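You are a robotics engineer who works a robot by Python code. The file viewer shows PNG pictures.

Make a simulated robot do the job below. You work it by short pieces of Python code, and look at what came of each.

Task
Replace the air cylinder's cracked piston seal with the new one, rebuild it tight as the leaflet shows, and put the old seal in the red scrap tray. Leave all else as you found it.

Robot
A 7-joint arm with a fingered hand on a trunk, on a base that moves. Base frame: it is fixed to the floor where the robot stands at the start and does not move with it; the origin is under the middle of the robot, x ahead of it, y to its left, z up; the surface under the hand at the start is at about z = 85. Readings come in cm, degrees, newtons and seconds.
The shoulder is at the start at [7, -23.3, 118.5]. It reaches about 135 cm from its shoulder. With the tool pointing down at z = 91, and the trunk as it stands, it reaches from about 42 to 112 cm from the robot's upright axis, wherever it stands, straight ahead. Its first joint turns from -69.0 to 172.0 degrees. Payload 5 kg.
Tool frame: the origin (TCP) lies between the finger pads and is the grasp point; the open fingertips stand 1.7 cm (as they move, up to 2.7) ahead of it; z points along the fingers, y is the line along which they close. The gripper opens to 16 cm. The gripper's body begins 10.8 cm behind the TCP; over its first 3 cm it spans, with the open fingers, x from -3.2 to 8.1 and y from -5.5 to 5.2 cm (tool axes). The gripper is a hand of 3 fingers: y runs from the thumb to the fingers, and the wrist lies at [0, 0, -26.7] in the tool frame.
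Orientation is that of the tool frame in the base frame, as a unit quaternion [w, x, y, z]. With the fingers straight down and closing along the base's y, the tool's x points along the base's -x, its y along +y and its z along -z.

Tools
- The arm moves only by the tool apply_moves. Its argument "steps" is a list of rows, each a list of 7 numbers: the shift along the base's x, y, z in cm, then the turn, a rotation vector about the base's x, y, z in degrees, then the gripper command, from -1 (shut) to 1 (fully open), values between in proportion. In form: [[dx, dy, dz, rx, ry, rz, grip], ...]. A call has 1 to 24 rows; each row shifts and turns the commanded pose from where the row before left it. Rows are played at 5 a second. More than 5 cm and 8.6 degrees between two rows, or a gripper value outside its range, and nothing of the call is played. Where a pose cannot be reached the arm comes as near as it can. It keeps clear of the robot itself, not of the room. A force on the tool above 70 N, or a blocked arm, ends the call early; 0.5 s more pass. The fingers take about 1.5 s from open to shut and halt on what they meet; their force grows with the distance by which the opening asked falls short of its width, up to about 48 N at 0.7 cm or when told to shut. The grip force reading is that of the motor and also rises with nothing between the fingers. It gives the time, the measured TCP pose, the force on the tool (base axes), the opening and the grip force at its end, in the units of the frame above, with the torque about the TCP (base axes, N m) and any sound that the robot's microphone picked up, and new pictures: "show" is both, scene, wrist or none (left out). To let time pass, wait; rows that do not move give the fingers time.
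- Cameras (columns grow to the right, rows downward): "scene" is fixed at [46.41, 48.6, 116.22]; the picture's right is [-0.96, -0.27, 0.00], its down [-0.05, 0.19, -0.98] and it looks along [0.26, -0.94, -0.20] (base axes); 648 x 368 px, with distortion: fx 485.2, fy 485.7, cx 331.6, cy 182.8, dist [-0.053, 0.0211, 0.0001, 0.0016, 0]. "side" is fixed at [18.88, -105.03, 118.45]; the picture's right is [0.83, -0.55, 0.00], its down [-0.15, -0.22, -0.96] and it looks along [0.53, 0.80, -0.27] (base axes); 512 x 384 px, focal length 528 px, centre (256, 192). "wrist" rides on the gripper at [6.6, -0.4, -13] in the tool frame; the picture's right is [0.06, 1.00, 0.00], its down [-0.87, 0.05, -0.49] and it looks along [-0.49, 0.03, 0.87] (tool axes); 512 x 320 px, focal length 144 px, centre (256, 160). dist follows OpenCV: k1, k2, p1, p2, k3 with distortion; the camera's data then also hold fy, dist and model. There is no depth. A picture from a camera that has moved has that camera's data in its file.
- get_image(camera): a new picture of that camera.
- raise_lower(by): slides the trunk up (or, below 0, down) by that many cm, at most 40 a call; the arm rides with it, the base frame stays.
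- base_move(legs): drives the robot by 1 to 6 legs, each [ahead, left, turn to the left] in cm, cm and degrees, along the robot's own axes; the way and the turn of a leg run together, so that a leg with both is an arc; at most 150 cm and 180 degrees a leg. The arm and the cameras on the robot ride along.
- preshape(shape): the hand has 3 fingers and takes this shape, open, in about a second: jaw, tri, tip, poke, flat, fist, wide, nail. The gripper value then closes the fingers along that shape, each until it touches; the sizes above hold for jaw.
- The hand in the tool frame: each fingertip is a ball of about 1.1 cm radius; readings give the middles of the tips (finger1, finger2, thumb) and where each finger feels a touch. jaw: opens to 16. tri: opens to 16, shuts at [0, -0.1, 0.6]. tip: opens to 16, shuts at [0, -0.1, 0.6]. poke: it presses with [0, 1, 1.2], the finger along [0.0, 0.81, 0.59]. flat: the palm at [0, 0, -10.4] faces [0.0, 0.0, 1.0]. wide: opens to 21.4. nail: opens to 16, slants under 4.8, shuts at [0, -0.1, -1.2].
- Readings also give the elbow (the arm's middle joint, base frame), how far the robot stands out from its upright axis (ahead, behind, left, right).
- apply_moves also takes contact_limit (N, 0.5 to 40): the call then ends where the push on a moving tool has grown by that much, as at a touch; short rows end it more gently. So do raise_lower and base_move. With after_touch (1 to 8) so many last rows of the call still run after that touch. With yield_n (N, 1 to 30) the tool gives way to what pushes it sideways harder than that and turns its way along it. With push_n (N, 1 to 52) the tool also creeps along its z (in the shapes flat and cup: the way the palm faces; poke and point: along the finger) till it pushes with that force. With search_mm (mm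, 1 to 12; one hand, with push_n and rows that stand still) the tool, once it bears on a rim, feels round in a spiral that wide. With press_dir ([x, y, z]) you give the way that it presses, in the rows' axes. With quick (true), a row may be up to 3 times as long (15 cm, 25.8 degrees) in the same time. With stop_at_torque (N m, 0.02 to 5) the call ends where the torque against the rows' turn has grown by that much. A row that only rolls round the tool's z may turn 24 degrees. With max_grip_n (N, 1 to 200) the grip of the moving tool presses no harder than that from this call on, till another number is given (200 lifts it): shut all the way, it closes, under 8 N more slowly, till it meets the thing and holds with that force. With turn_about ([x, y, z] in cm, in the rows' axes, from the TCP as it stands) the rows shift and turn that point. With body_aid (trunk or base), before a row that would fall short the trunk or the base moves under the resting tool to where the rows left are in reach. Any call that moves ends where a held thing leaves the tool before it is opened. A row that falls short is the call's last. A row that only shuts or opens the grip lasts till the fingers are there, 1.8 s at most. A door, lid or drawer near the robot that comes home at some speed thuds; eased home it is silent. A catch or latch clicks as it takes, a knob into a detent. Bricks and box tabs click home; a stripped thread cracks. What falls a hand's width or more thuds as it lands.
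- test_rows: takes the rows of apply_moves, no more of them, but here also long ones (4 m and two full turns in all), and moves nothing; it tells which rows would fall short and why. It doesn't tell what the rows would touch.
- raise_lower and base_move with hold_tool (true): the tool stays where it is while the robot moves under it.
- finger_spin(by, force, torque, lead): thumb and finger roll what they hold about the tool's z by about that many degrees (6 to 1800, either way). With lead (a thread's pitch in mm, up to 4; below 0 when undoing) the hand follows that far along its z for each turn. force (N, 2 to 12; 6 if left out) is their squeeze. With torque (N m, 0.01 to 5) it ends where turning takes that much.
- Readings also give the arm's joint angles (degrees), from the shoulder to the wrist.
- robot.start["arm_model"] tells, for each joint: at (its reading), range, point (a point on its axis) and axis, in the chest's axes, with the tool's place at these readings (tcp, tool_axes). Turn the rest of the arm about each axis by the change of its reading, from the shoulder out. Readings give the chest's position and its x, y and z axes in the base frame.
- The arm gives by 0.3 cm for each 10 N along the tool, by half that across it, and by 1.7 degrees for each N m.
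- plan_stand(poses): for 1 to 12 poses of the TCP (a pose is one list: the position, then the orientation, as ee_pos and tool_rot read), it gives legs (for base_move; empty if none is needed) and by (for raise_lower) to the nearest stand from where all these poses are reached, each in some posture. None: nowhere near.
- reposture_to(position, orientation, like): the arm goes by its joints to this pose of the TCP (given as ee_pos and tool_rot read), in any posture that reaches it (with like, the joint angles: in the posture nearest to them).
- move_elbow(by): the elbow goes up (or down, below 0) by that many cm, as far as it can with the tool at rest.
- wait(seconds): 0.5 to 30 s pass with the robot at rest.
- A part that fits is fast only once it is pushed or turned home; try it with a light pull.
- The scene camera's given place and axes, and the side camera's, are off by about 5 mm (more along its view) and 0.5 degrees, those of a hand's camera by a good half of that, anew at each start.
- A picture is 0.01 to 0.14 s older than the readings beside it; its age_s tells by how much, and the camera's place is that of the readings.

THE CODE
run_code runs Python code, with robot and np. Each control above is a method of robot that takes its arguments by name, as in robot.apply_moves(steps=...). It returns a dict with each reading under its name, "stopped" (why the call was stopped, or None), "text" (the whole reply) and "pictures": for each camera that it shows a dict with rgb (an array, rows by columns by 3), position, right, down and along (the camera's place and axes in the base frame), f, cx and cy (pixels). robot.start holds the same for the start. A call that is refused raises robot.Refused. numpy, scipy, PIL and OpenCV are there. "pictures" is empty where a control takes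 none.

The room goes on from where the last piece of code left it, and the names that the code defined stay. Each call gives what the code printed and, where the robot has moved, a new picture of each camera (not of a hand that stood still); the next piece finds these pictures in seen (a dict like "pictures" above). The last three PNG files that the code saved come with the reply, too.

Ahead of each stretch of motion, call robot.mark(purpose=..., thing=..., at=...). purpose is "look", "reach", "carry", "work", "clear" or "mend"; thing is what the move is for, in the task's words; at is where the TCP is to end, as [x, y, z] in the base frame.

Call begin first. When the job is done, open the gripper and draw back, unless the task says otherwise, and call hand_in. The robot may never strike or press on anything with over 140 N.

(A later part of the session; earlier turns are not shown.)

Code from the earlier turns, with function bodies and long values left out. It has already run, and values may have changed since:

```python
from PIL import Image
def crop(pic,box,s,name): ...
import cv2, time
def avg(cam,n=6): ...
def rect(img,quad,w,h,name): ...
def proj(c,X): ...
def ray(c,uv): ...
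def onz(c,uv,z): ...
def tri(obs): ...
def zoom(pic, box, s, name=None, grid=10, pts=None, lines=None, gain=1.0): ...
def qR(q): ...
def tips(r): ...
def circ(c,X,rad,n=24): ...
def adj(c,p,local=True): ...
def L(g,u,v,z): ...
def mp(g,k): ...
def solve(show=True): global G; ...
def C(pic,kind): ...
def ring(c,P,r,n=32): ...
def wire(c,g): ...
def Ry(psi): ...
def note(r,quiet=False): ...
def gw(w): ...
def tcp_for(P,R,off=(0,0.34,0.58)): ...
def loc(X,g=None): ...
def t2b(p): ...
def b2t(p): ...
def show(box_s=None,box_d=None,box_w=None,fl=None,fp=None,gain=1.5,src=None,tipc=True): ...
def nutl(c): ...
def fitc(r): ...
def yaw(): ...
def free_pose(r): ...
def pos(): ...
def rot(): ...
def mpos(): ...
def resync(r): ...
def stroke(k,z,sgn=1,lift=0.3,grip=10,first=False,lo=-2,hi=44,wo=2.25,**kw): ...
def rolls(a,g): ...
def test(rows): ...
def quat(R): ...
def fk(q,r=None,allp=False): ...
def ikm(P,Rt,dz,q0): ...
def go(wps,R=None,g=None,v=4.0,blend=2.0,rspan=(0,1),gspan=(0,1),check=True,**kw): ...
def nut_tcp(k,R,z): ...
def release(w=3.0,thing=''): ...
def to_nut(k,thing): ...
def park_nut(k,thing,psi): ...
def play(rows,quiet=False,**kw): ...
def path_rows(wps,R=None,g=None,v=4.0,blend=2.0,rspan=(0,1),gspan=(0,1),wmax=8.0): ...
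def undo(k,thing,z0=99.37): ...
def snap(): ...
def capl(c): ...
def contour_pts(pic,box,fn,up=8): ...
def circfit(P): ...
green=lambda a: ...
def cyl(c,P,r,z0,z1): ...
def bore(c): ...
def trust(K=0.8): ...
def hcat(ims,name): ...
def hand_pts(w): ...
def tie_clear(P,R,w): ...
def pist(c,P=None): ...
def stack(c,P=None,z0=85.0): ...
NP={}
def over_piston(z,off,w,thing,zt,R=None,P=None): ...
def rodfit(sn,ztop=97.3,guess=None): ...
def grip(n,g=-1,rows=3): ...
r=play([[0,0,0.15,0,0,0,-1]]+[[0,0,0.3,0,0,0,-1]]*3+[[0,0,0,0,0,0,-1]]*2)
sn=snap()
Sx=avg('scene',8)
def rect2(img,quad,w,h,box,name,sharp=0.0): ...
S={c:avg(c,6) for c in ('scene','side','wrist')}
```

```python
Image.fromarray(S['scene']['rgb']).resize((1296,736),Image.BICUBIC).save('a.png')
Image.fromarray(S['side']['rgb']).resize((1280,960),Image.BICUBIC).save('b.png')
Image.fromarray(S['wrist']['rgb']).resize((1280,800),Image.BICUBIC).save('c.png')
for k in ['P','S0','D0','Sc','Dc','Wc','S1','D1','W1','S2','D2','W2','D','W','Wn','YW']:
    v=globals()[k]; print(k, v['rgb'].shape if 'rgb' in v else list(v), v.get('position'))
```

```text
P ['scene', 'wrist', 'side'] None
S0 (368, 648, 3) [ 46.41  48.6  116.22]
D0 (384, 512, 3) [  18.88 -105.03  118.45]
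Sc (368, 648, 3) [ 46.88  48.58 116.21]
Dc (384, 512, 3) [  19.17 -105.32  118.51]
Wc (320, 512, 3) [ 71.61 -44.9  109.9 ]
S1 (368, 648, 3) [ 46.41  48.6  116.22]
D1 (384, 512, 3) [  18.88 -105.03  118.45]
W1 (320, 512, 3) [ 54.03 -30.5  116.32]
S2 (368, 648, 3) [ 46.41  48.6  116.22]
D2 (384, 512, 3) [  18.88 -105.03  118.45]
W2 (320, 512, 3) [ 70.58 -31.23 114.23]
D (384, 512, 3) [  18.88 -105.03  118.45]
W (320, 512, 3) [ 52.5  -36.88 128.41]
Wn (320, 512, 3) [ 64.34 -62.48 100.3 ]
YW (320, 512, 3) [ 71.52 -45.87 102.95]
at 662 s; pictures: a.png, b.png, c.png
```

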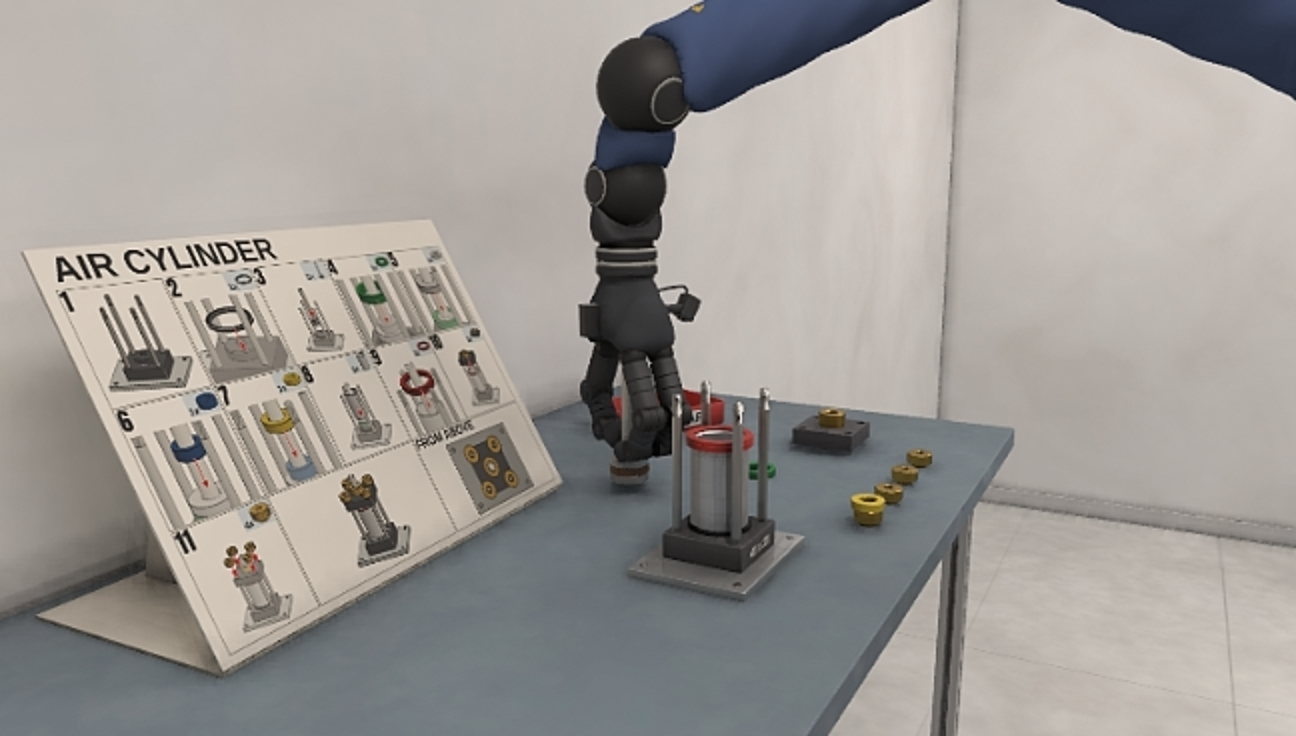

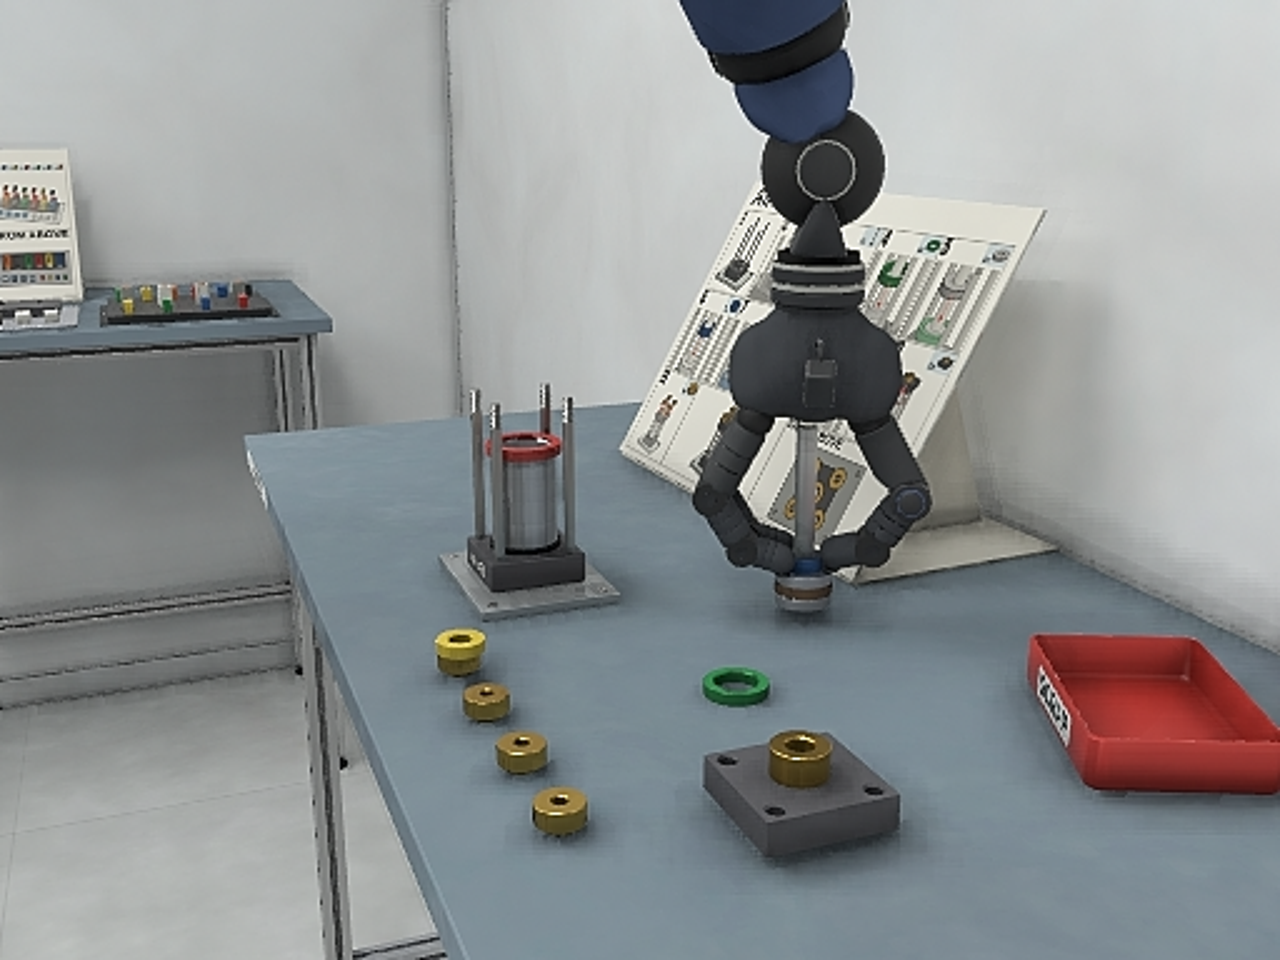

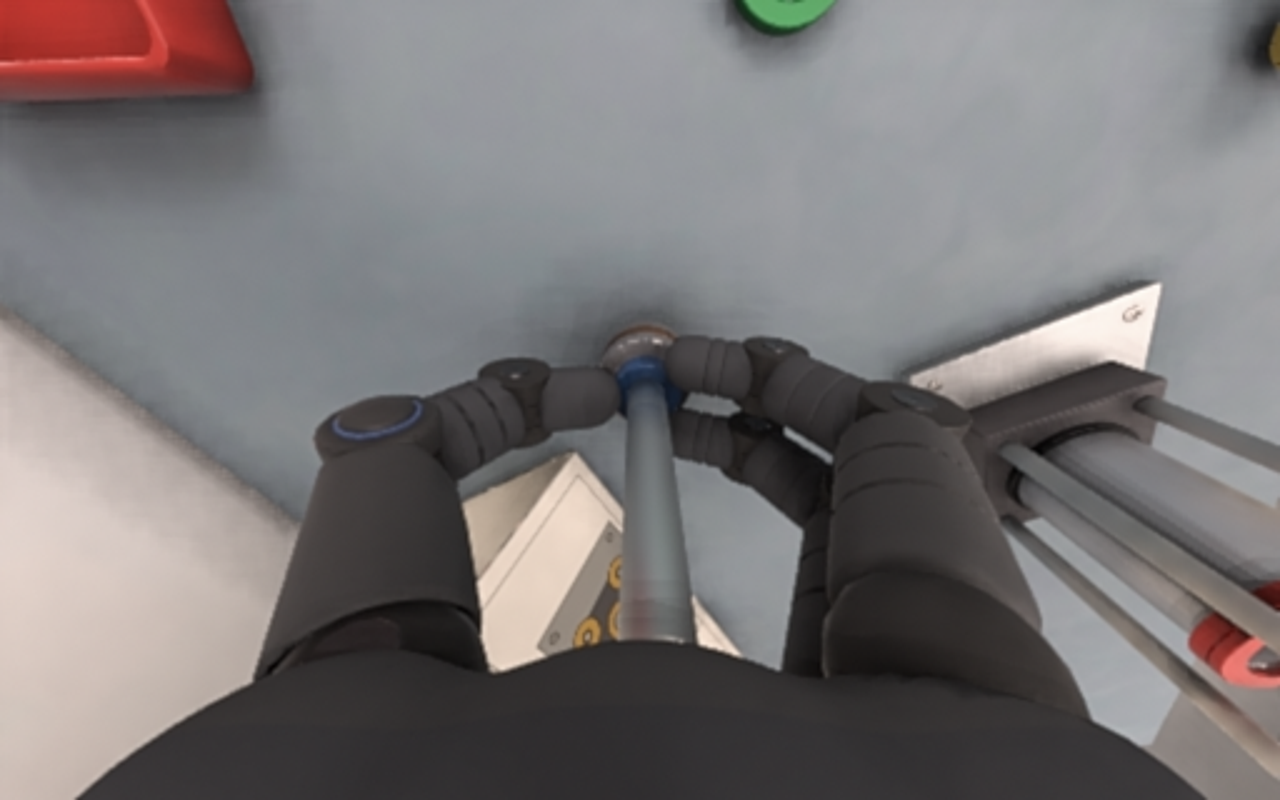

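```python
robot.mark(purpose='work',thing='blue ring on the piston rod',at=[75.75,-40.82,87.15])
trust()
r=go([pos()-[0,0,1.3]],v=0.3,contact_limit=7)
r=note(robot.wait(seconds=0.5))
B0={c:avg(c,4) for c in ('scene','side','wrist')}
show((290,210,340,260),(295,210,345,260),(216,115,296,195),src=B0,tipc=False)
```

```text
t 664.3 pos [75.86, -40.92, 87.35] ypr [47.6 -0.1  0.2] F [0.5, -0.2, 0.1] M [0.03, 0.01, -0.02] w 1.53 ff 10.2 STOP: stopped in row 6: the force on the tool changed by as much as was asked; the commanded pose now lies on the row's line, as far along as the tool got
    fingertips: [[1.56, 1.85, -1.28], [-1.5, 1.77, -1.23], [0.0, -1.9, -1.31]] | touch: [[0.95, 1.03, -0.56], [-0.91, 1.07, -0.5], [-0.06, -1.03, -1.15]] | joints allow a turn about the tool's z of: [170.0, -180.0] | stopped in row 6: the force on the tool changed by as much as was asked; the commanded pose now lies on the row's line, as far along as the tool got
t 664.8 pos [75.85, -40.92, 87.35] ypr [47.6 -0.1  0.2] F [0.4, 0.1, 0.9] M [0.06, 0.01, -0.02] w 1.53 ff 9.9 STOP: None
    mean force: [0.72, -0.09, 0.25] | fingertips: [[1.56, 1.85, -1.28], [-1.5, 1.77, -1.23], [0.0, -1.9, -1.31]] | touch: [[0.85, 0.99, -0.47], [-0.9, 1.1, -0.52], [0.06, -0.98, -1.16]]
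at 665 s; pictures: scene, wrist, side, a.png, b.png, c.png
```

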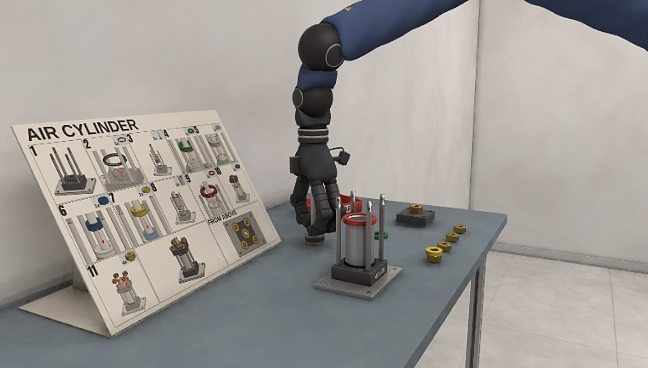

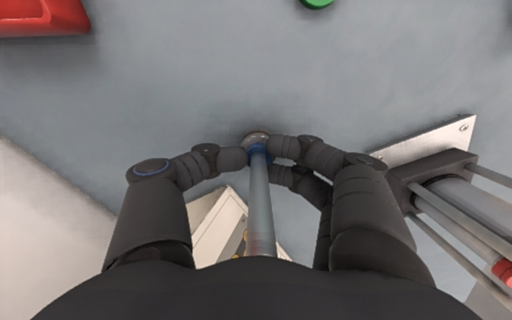

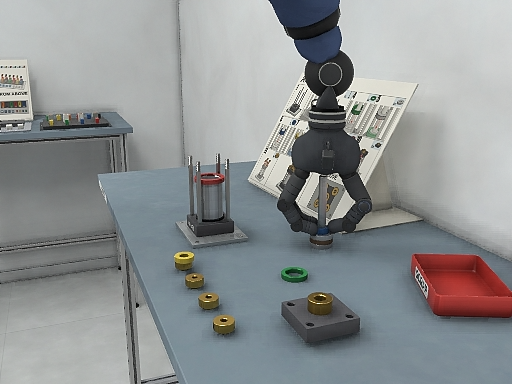

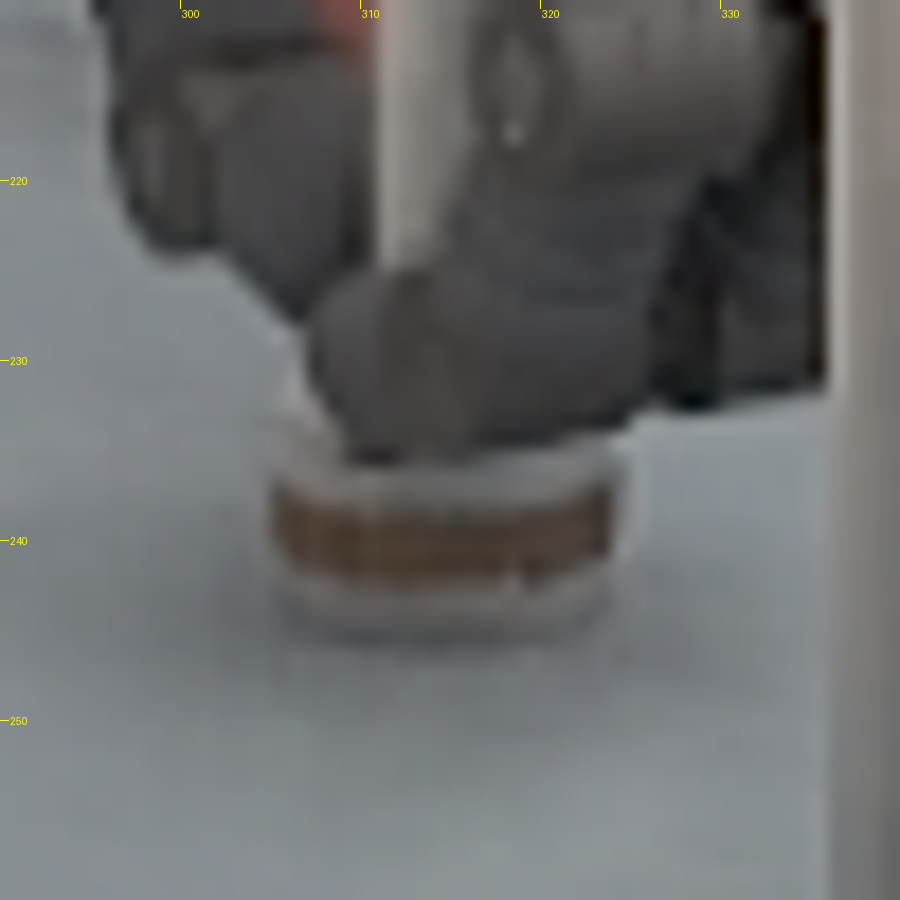

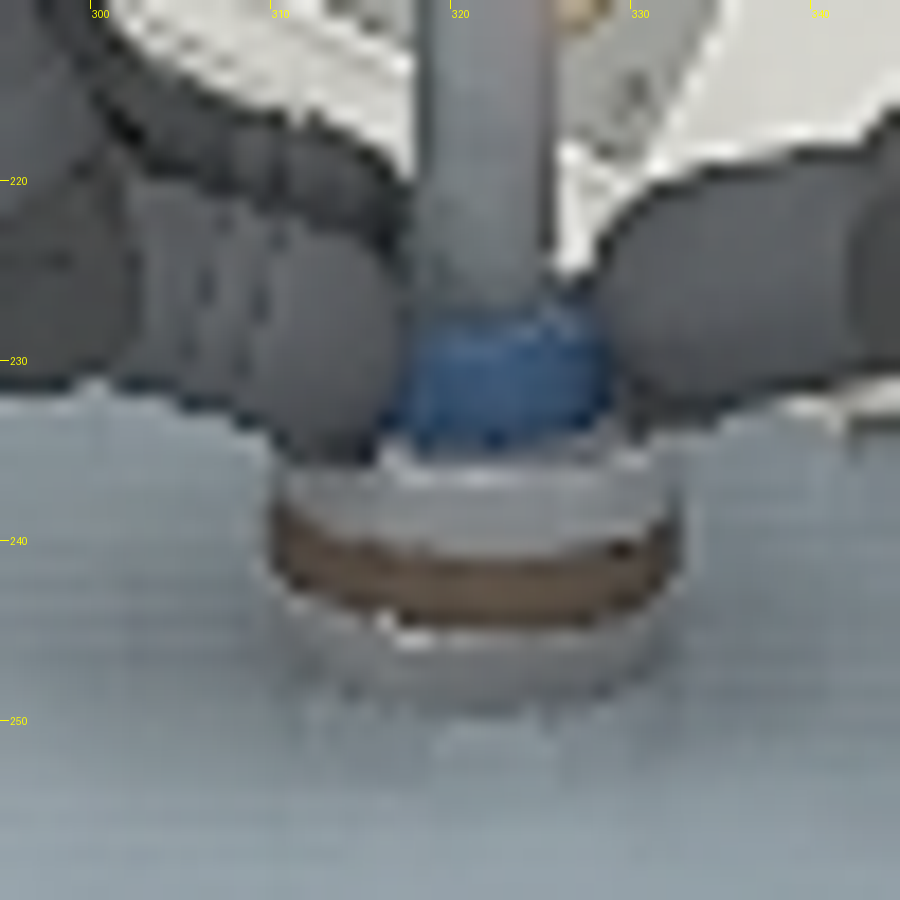

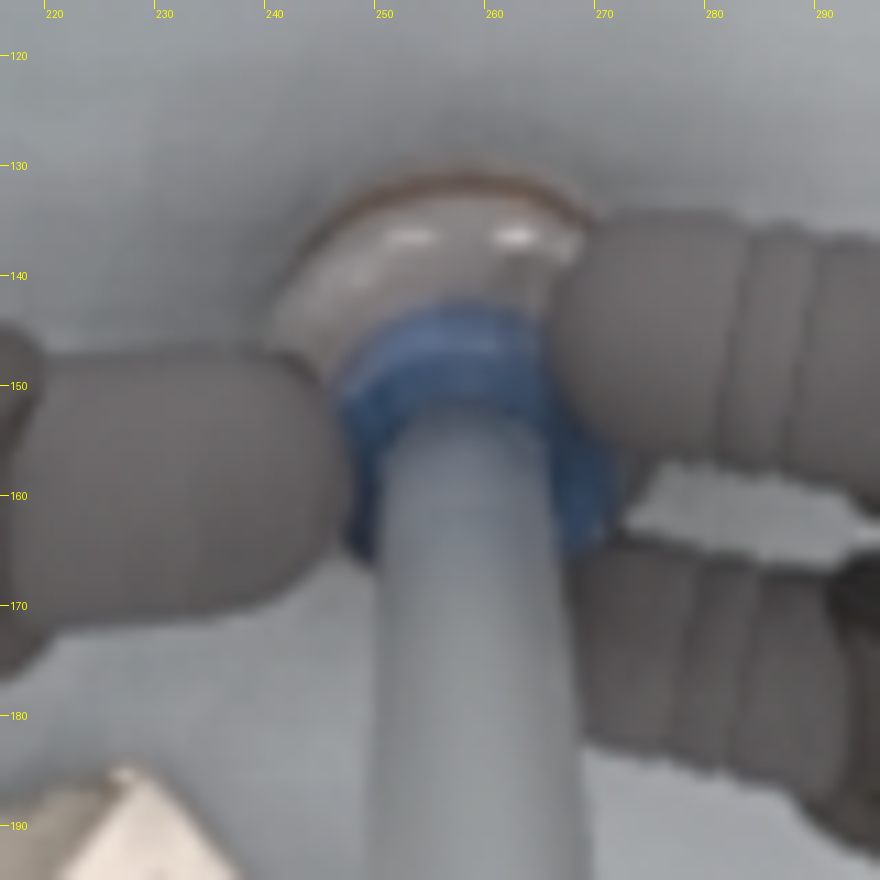

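```python
BO=np.array([0,0.3,0])
robot.mark(purpose='work',thing='blue ring on the piston rod',at=[75.8,-40.85,87.2])
r=play([[0,0,0,0,0,0,-1]]*3,push_n=7,max_grip_n=14)
r=play([[0,0,0,0,0,7,-1]]*6+[[0,0,0,0,0,0,-1]],push_n=7,turn_about=list(rot()@BO),stop_at_torque=0.5)
B1={c:avg(c,4) for c in ('scene','side','wrist')}
show((290,210,340,260),(295,210,345,260),(216,115,296,195),src=B1,tipc=False)
```

```text
t 665.7 pos [75.79, -40.85, 87.29] ypr [47.6 -0.2  0.2] F [0.5, -0.1, 5.6] M [0.08, 0.07, -0.01] w 1.6 ff 14.3 STOP: None
    mean force: [0.18, 1.14, 2.91] | fingertips: [[1.56, 1.68, -1.37], [-1.5, 1.77, -1.23], [0.02, -2.02, -1.37]] | touch: [[0.89, 1.02, -0.53], [-0.92, 0.88, -0.48], [0.06, -1.1, -1.15]] | joints allow a turn about the tool's z of: [170.0, -180.0]
t 667.3 pos [75.84, -40.8, 87.12] ypr [89.5  0.1  0.4] F [1.1, -1.9, 6.0] M [-0.03, 0.0, -0.06] w 1.6 ff 14.1 STOP: None
    fingertips: [[1.55, 1.8, -1.31], [-1.5, 1.74, -1.37], [0.04, -1.92, -1.37]] | touch: [[0.84, 1.09, -0.46], [-1.02, 1.22, -0.91], [-0.05, -1.18, -1.16]] | joints allow a turn about the tool's z of: [210.0, -140.0]
at 667 s; pictures: scene, wrist, side, a.png, b.png, c.png
```

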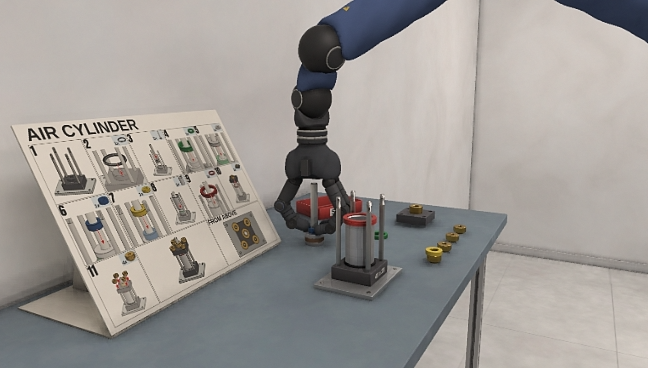

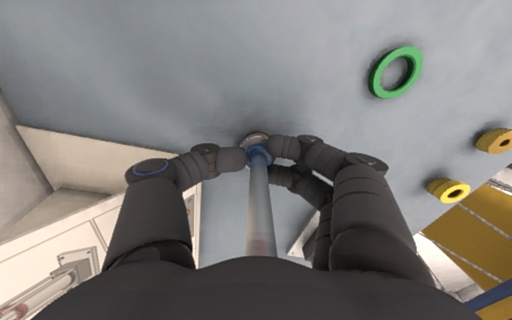

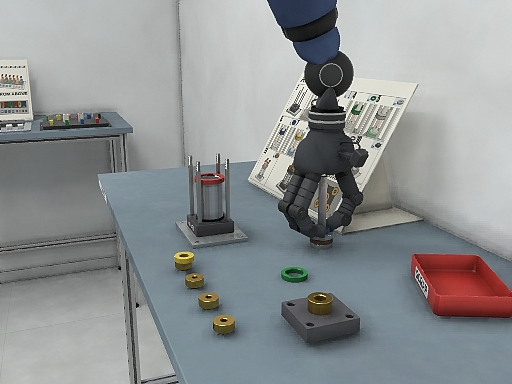

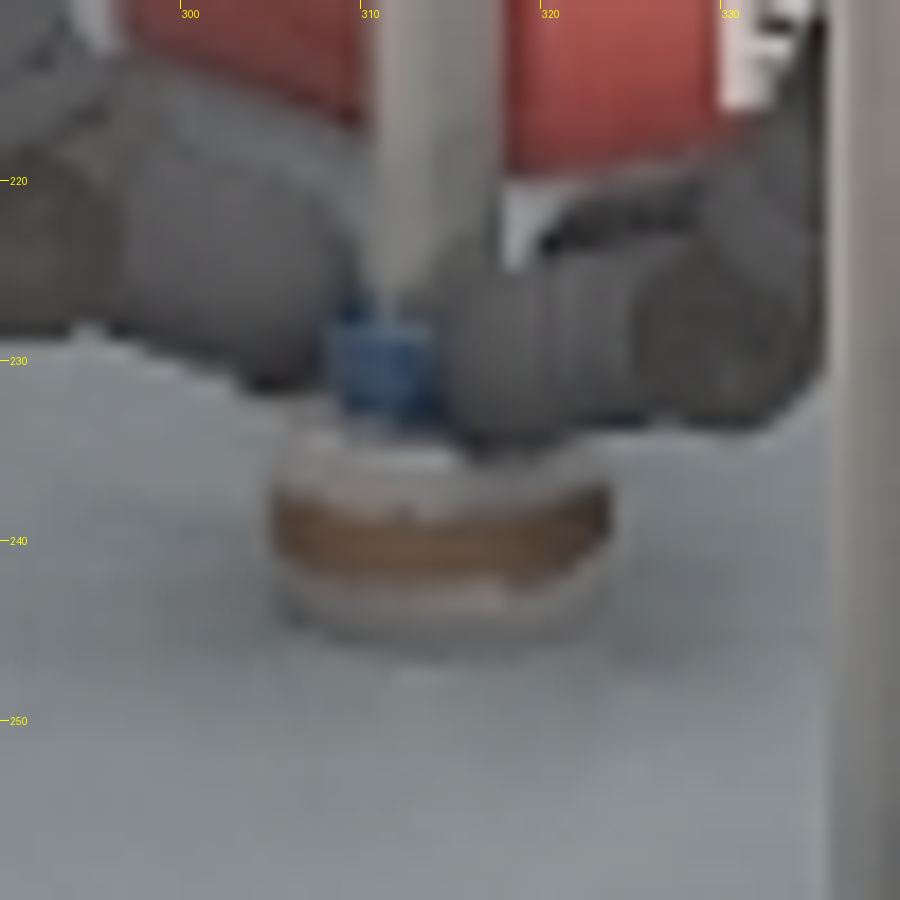

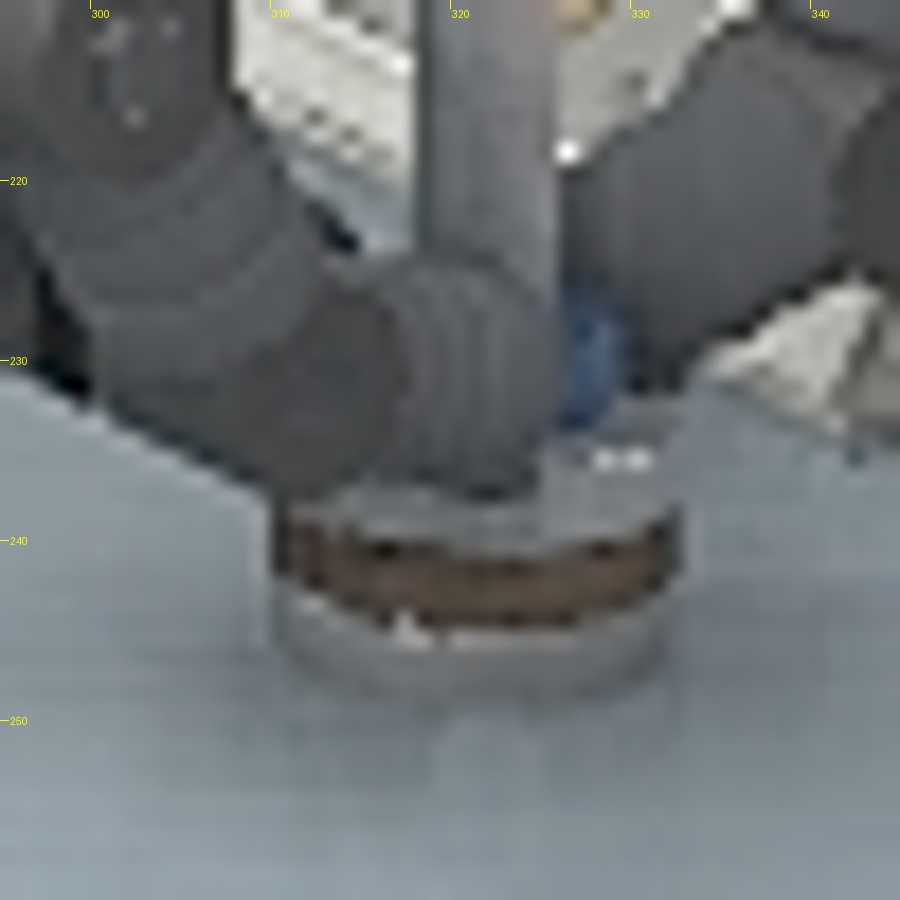

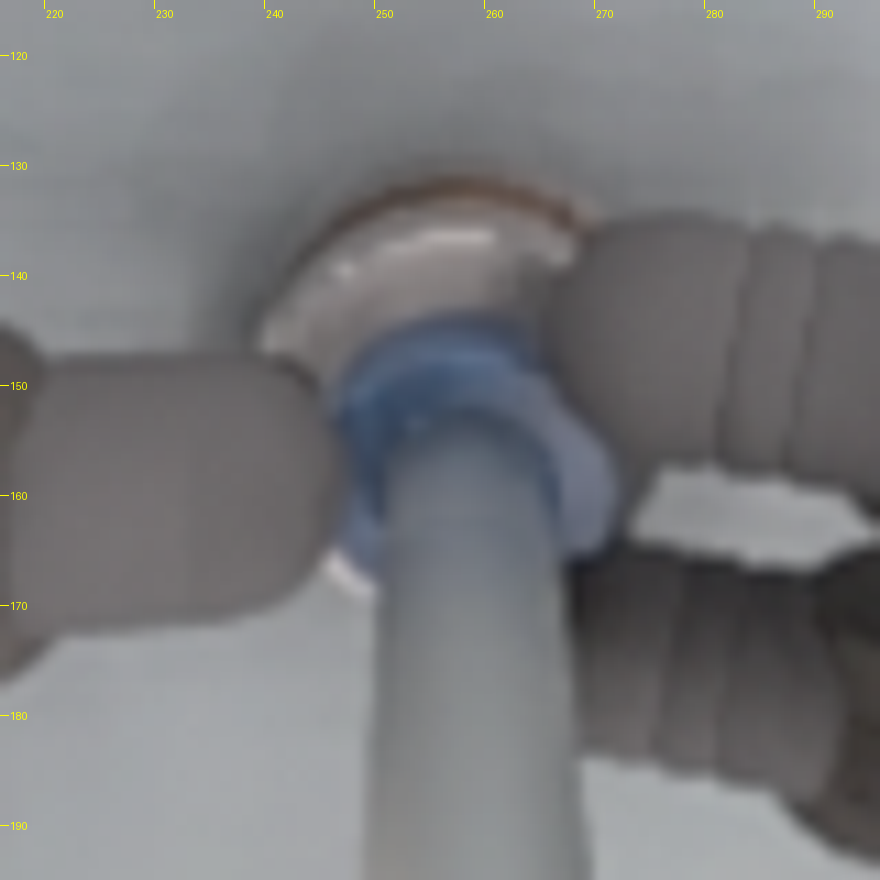

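```python
Sx=avg('scene',16)
a=zoom(Sx,(55,190,125,270),12,grid=0,gain=1.0)
b=zoom(Sx,(85,245,165,325),12,grid=0,gain=1.0)
hcat([a,b],'a.png')
zoom(Sx,(20,120,240,200),7,'b.png',grid=0)
Wx=avg('wrist',6)
zoom(Wx,(0,160,200,320),6,'c.png',grid=0)
```

```text
at 667 s; pictures: a.png, b.png, c.png
```

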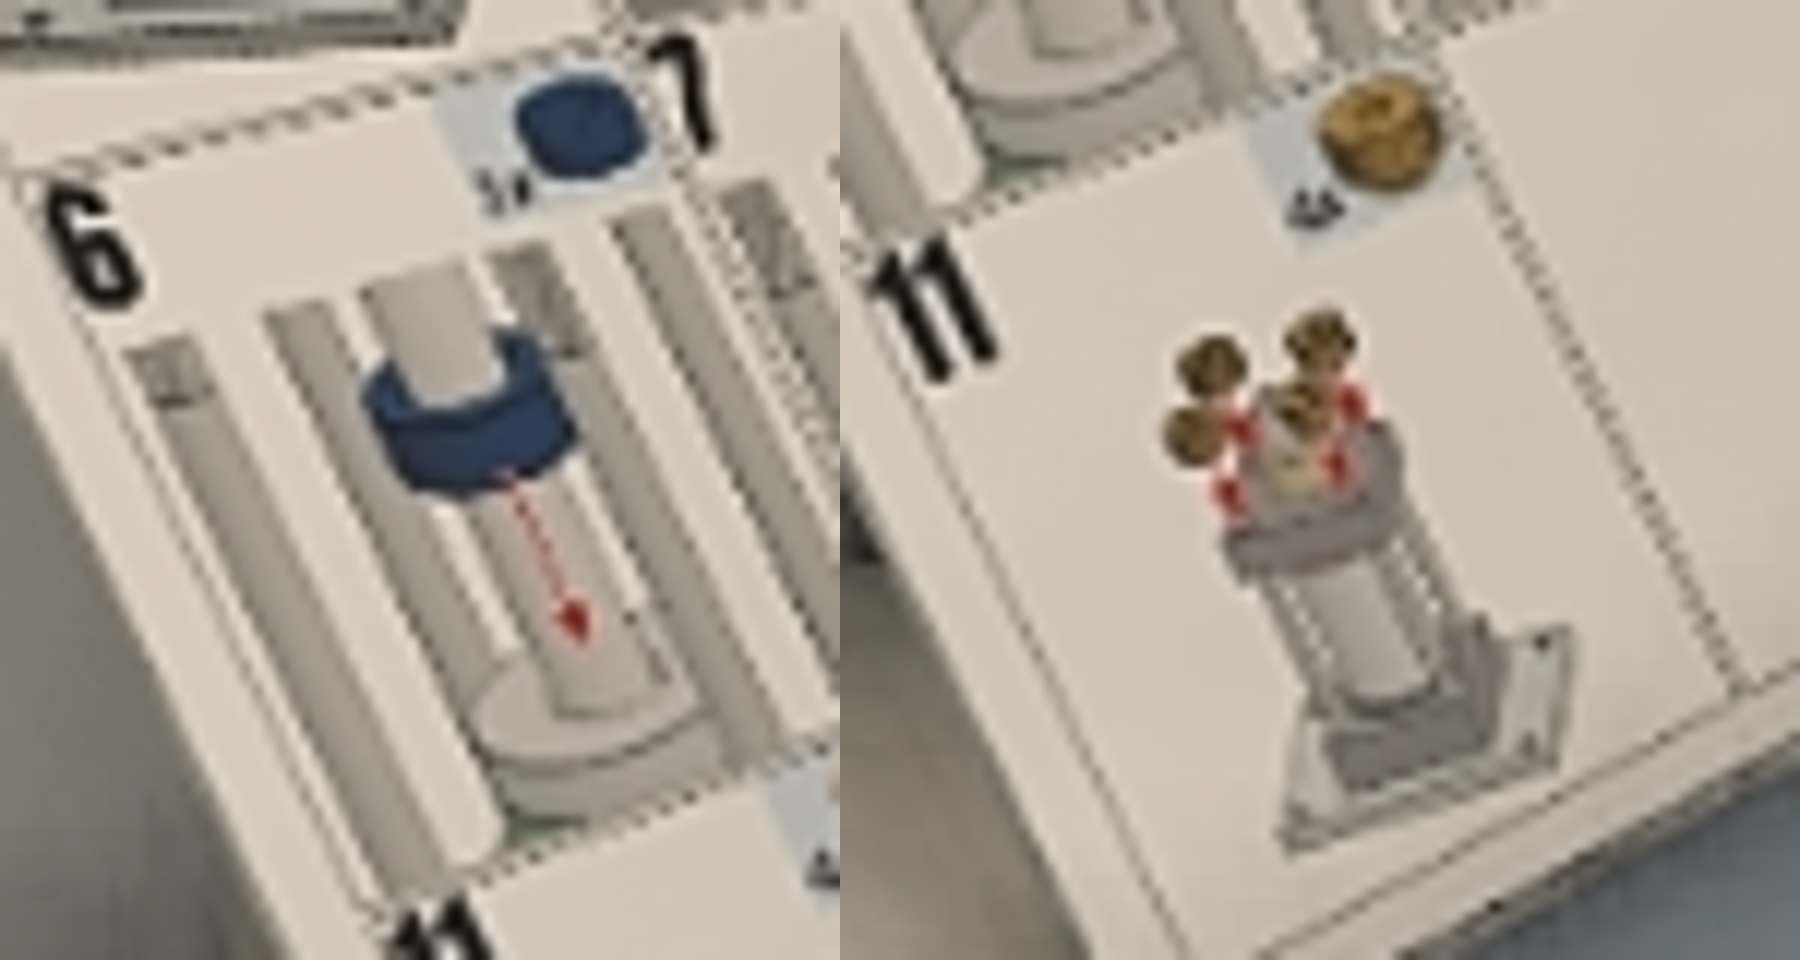

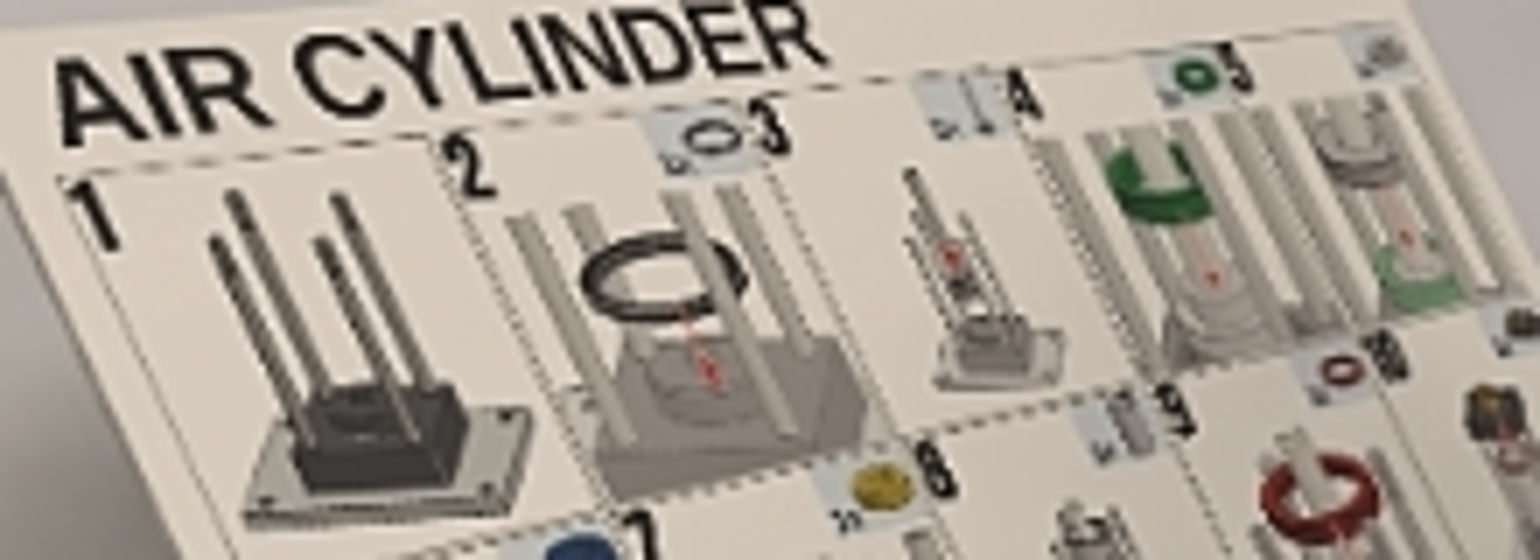

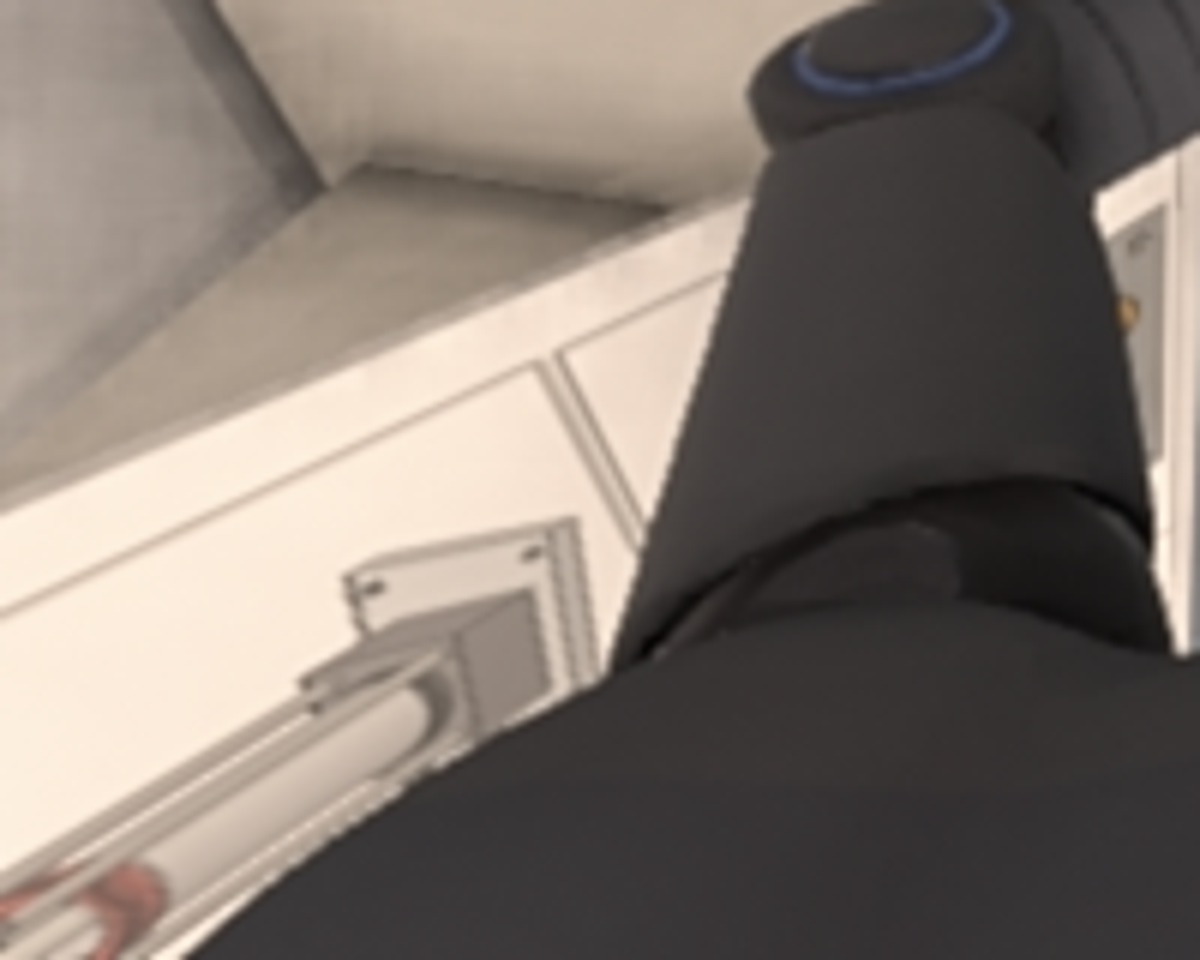

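```python
robot.mark(purpose='work',thing='blue ring on the piston rod',at=[75.8,-40.8,87.4])
r=play([[0,0,0.2,0,0,0,gw(2.2)],[0,0,0.35,0,0,0,gw(2.2)],[0,0,0,0,0,0,gw(2.2)]])
r=play([[0,0,0,0,0,0,-1]]*3,max_grip_n=28)
r=play([[0,0,0,0,0,0,-1]]*4,push_n=16)
for i in range(2):
    r=play([[0,0,0,0,0,6,-1]]*3,push_n=16,turn_about=list(rot()@BO),stop_at_torque=0.6)
B2={c:avg(c,4) for c in ('scene','side','wrist')}
show((280,165,350,255),(295,210,345,260),(216,115,296,195),src=B2,tipc=False)
```

```text
t 668.1 pos [75.9, -40.71, 87.47] ypr [89.5 -0.2  0.3] F [-0.1, -0.1, -0.5] M [-0.02, -0.01, 0.03] w 1.94 ff 0.1 STOP: None
    fingertips: [[1.53, 1.97, -1.21], [-1.43, 1.92, -1.19], [-0.02, -2.22, -1.34]] | touch: [-, [-1.1, 1.3, -0.29], -] | joints allow a turn about the tool's z of: [210.0, -140.0]
t 669.9 pos [75.89, -40.74, 87.52] ypr [89.5 -0.2  0.3] F [0.5, 0.3, 0.2] M [0.02, -0.02, 0.01] w 1.41 ff 28.1 STOP: None
    mean force: [0.17, 0.15, -0.33] | fingertips: [[1.47, 1.87, -1.19], [-1.47, 1.83, -1.13], [-0.04, -1.71, -1.42]] | touch: [[0.91, 1.23, -0.29], [-1.05, 1.2, -0.57], [0.06, -0.89, -0.87]] | joints allow a turn about the tool's z of: [210.0, -140.0]
t 670.9 pos [75.97, -40.64, 87.22] ypr [89.5  0.1  0.2] F [-1.9, 1.1, 16.7] M [-0.17, 0.0, 0.02] w 1.58 ff 28.1 STOP: None
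    mean force: [-1.51, 0.87, 10.22] | fingertips: [[1.47, 1.87, -1.19], [-1.47, 1.83, -1.13], [0.0, -1.75, -1.51]] | touch: [[0.89, 1.25, -0.28], [-1.17, 1.23, -1.03], [-0.04, -0.78, -0.78]] | joints allow a turn about the tool's z of: [210.0, -140.0]
t 671.9 pos [75.86, -40.49, 87.13] ypr [107.5   0.2   0. ] F [0.7, -0.4, 13.0] M [0.0, -0.01, -0.12] w 1.57 ff 28.0 STOP: None
    fingertips: [[1.5, 1.66, -1.31], [-1.48, 1.65, -1.32], [0.0, -1.75, -1.51]] | touch: [[0.96, 1.16, -1.12], [-1.09, 1.26, -1.03], [-0.13, -0.84, -1.1]] | joints allow a turn about the tool's z of: [230.0, -120.0]
t 672.9 pos [76.09, -40.47, 87.08] ypr [125.4  -0.1  -0.1] F [1.2, 0.3, 15.4] M [-0.06, 0.09, -0.07] w 1.57 ff 27.7 STOP: None
    fingertips: [[1.52, 1.68, -1.33], [-1.42, 1.68, -1.39], [0.0, -1.75, -1.51]] | touch: [[1.03, 1.34, -1.07], [-1.07, 1.26, -1.1], [-0.06, -0.94, -1.16]] | joints allow a turn about the tool's z of: [250.0, -100.0]
at 673 s; pictures: scene, wrist, side, a.png, b.png, c.png
```

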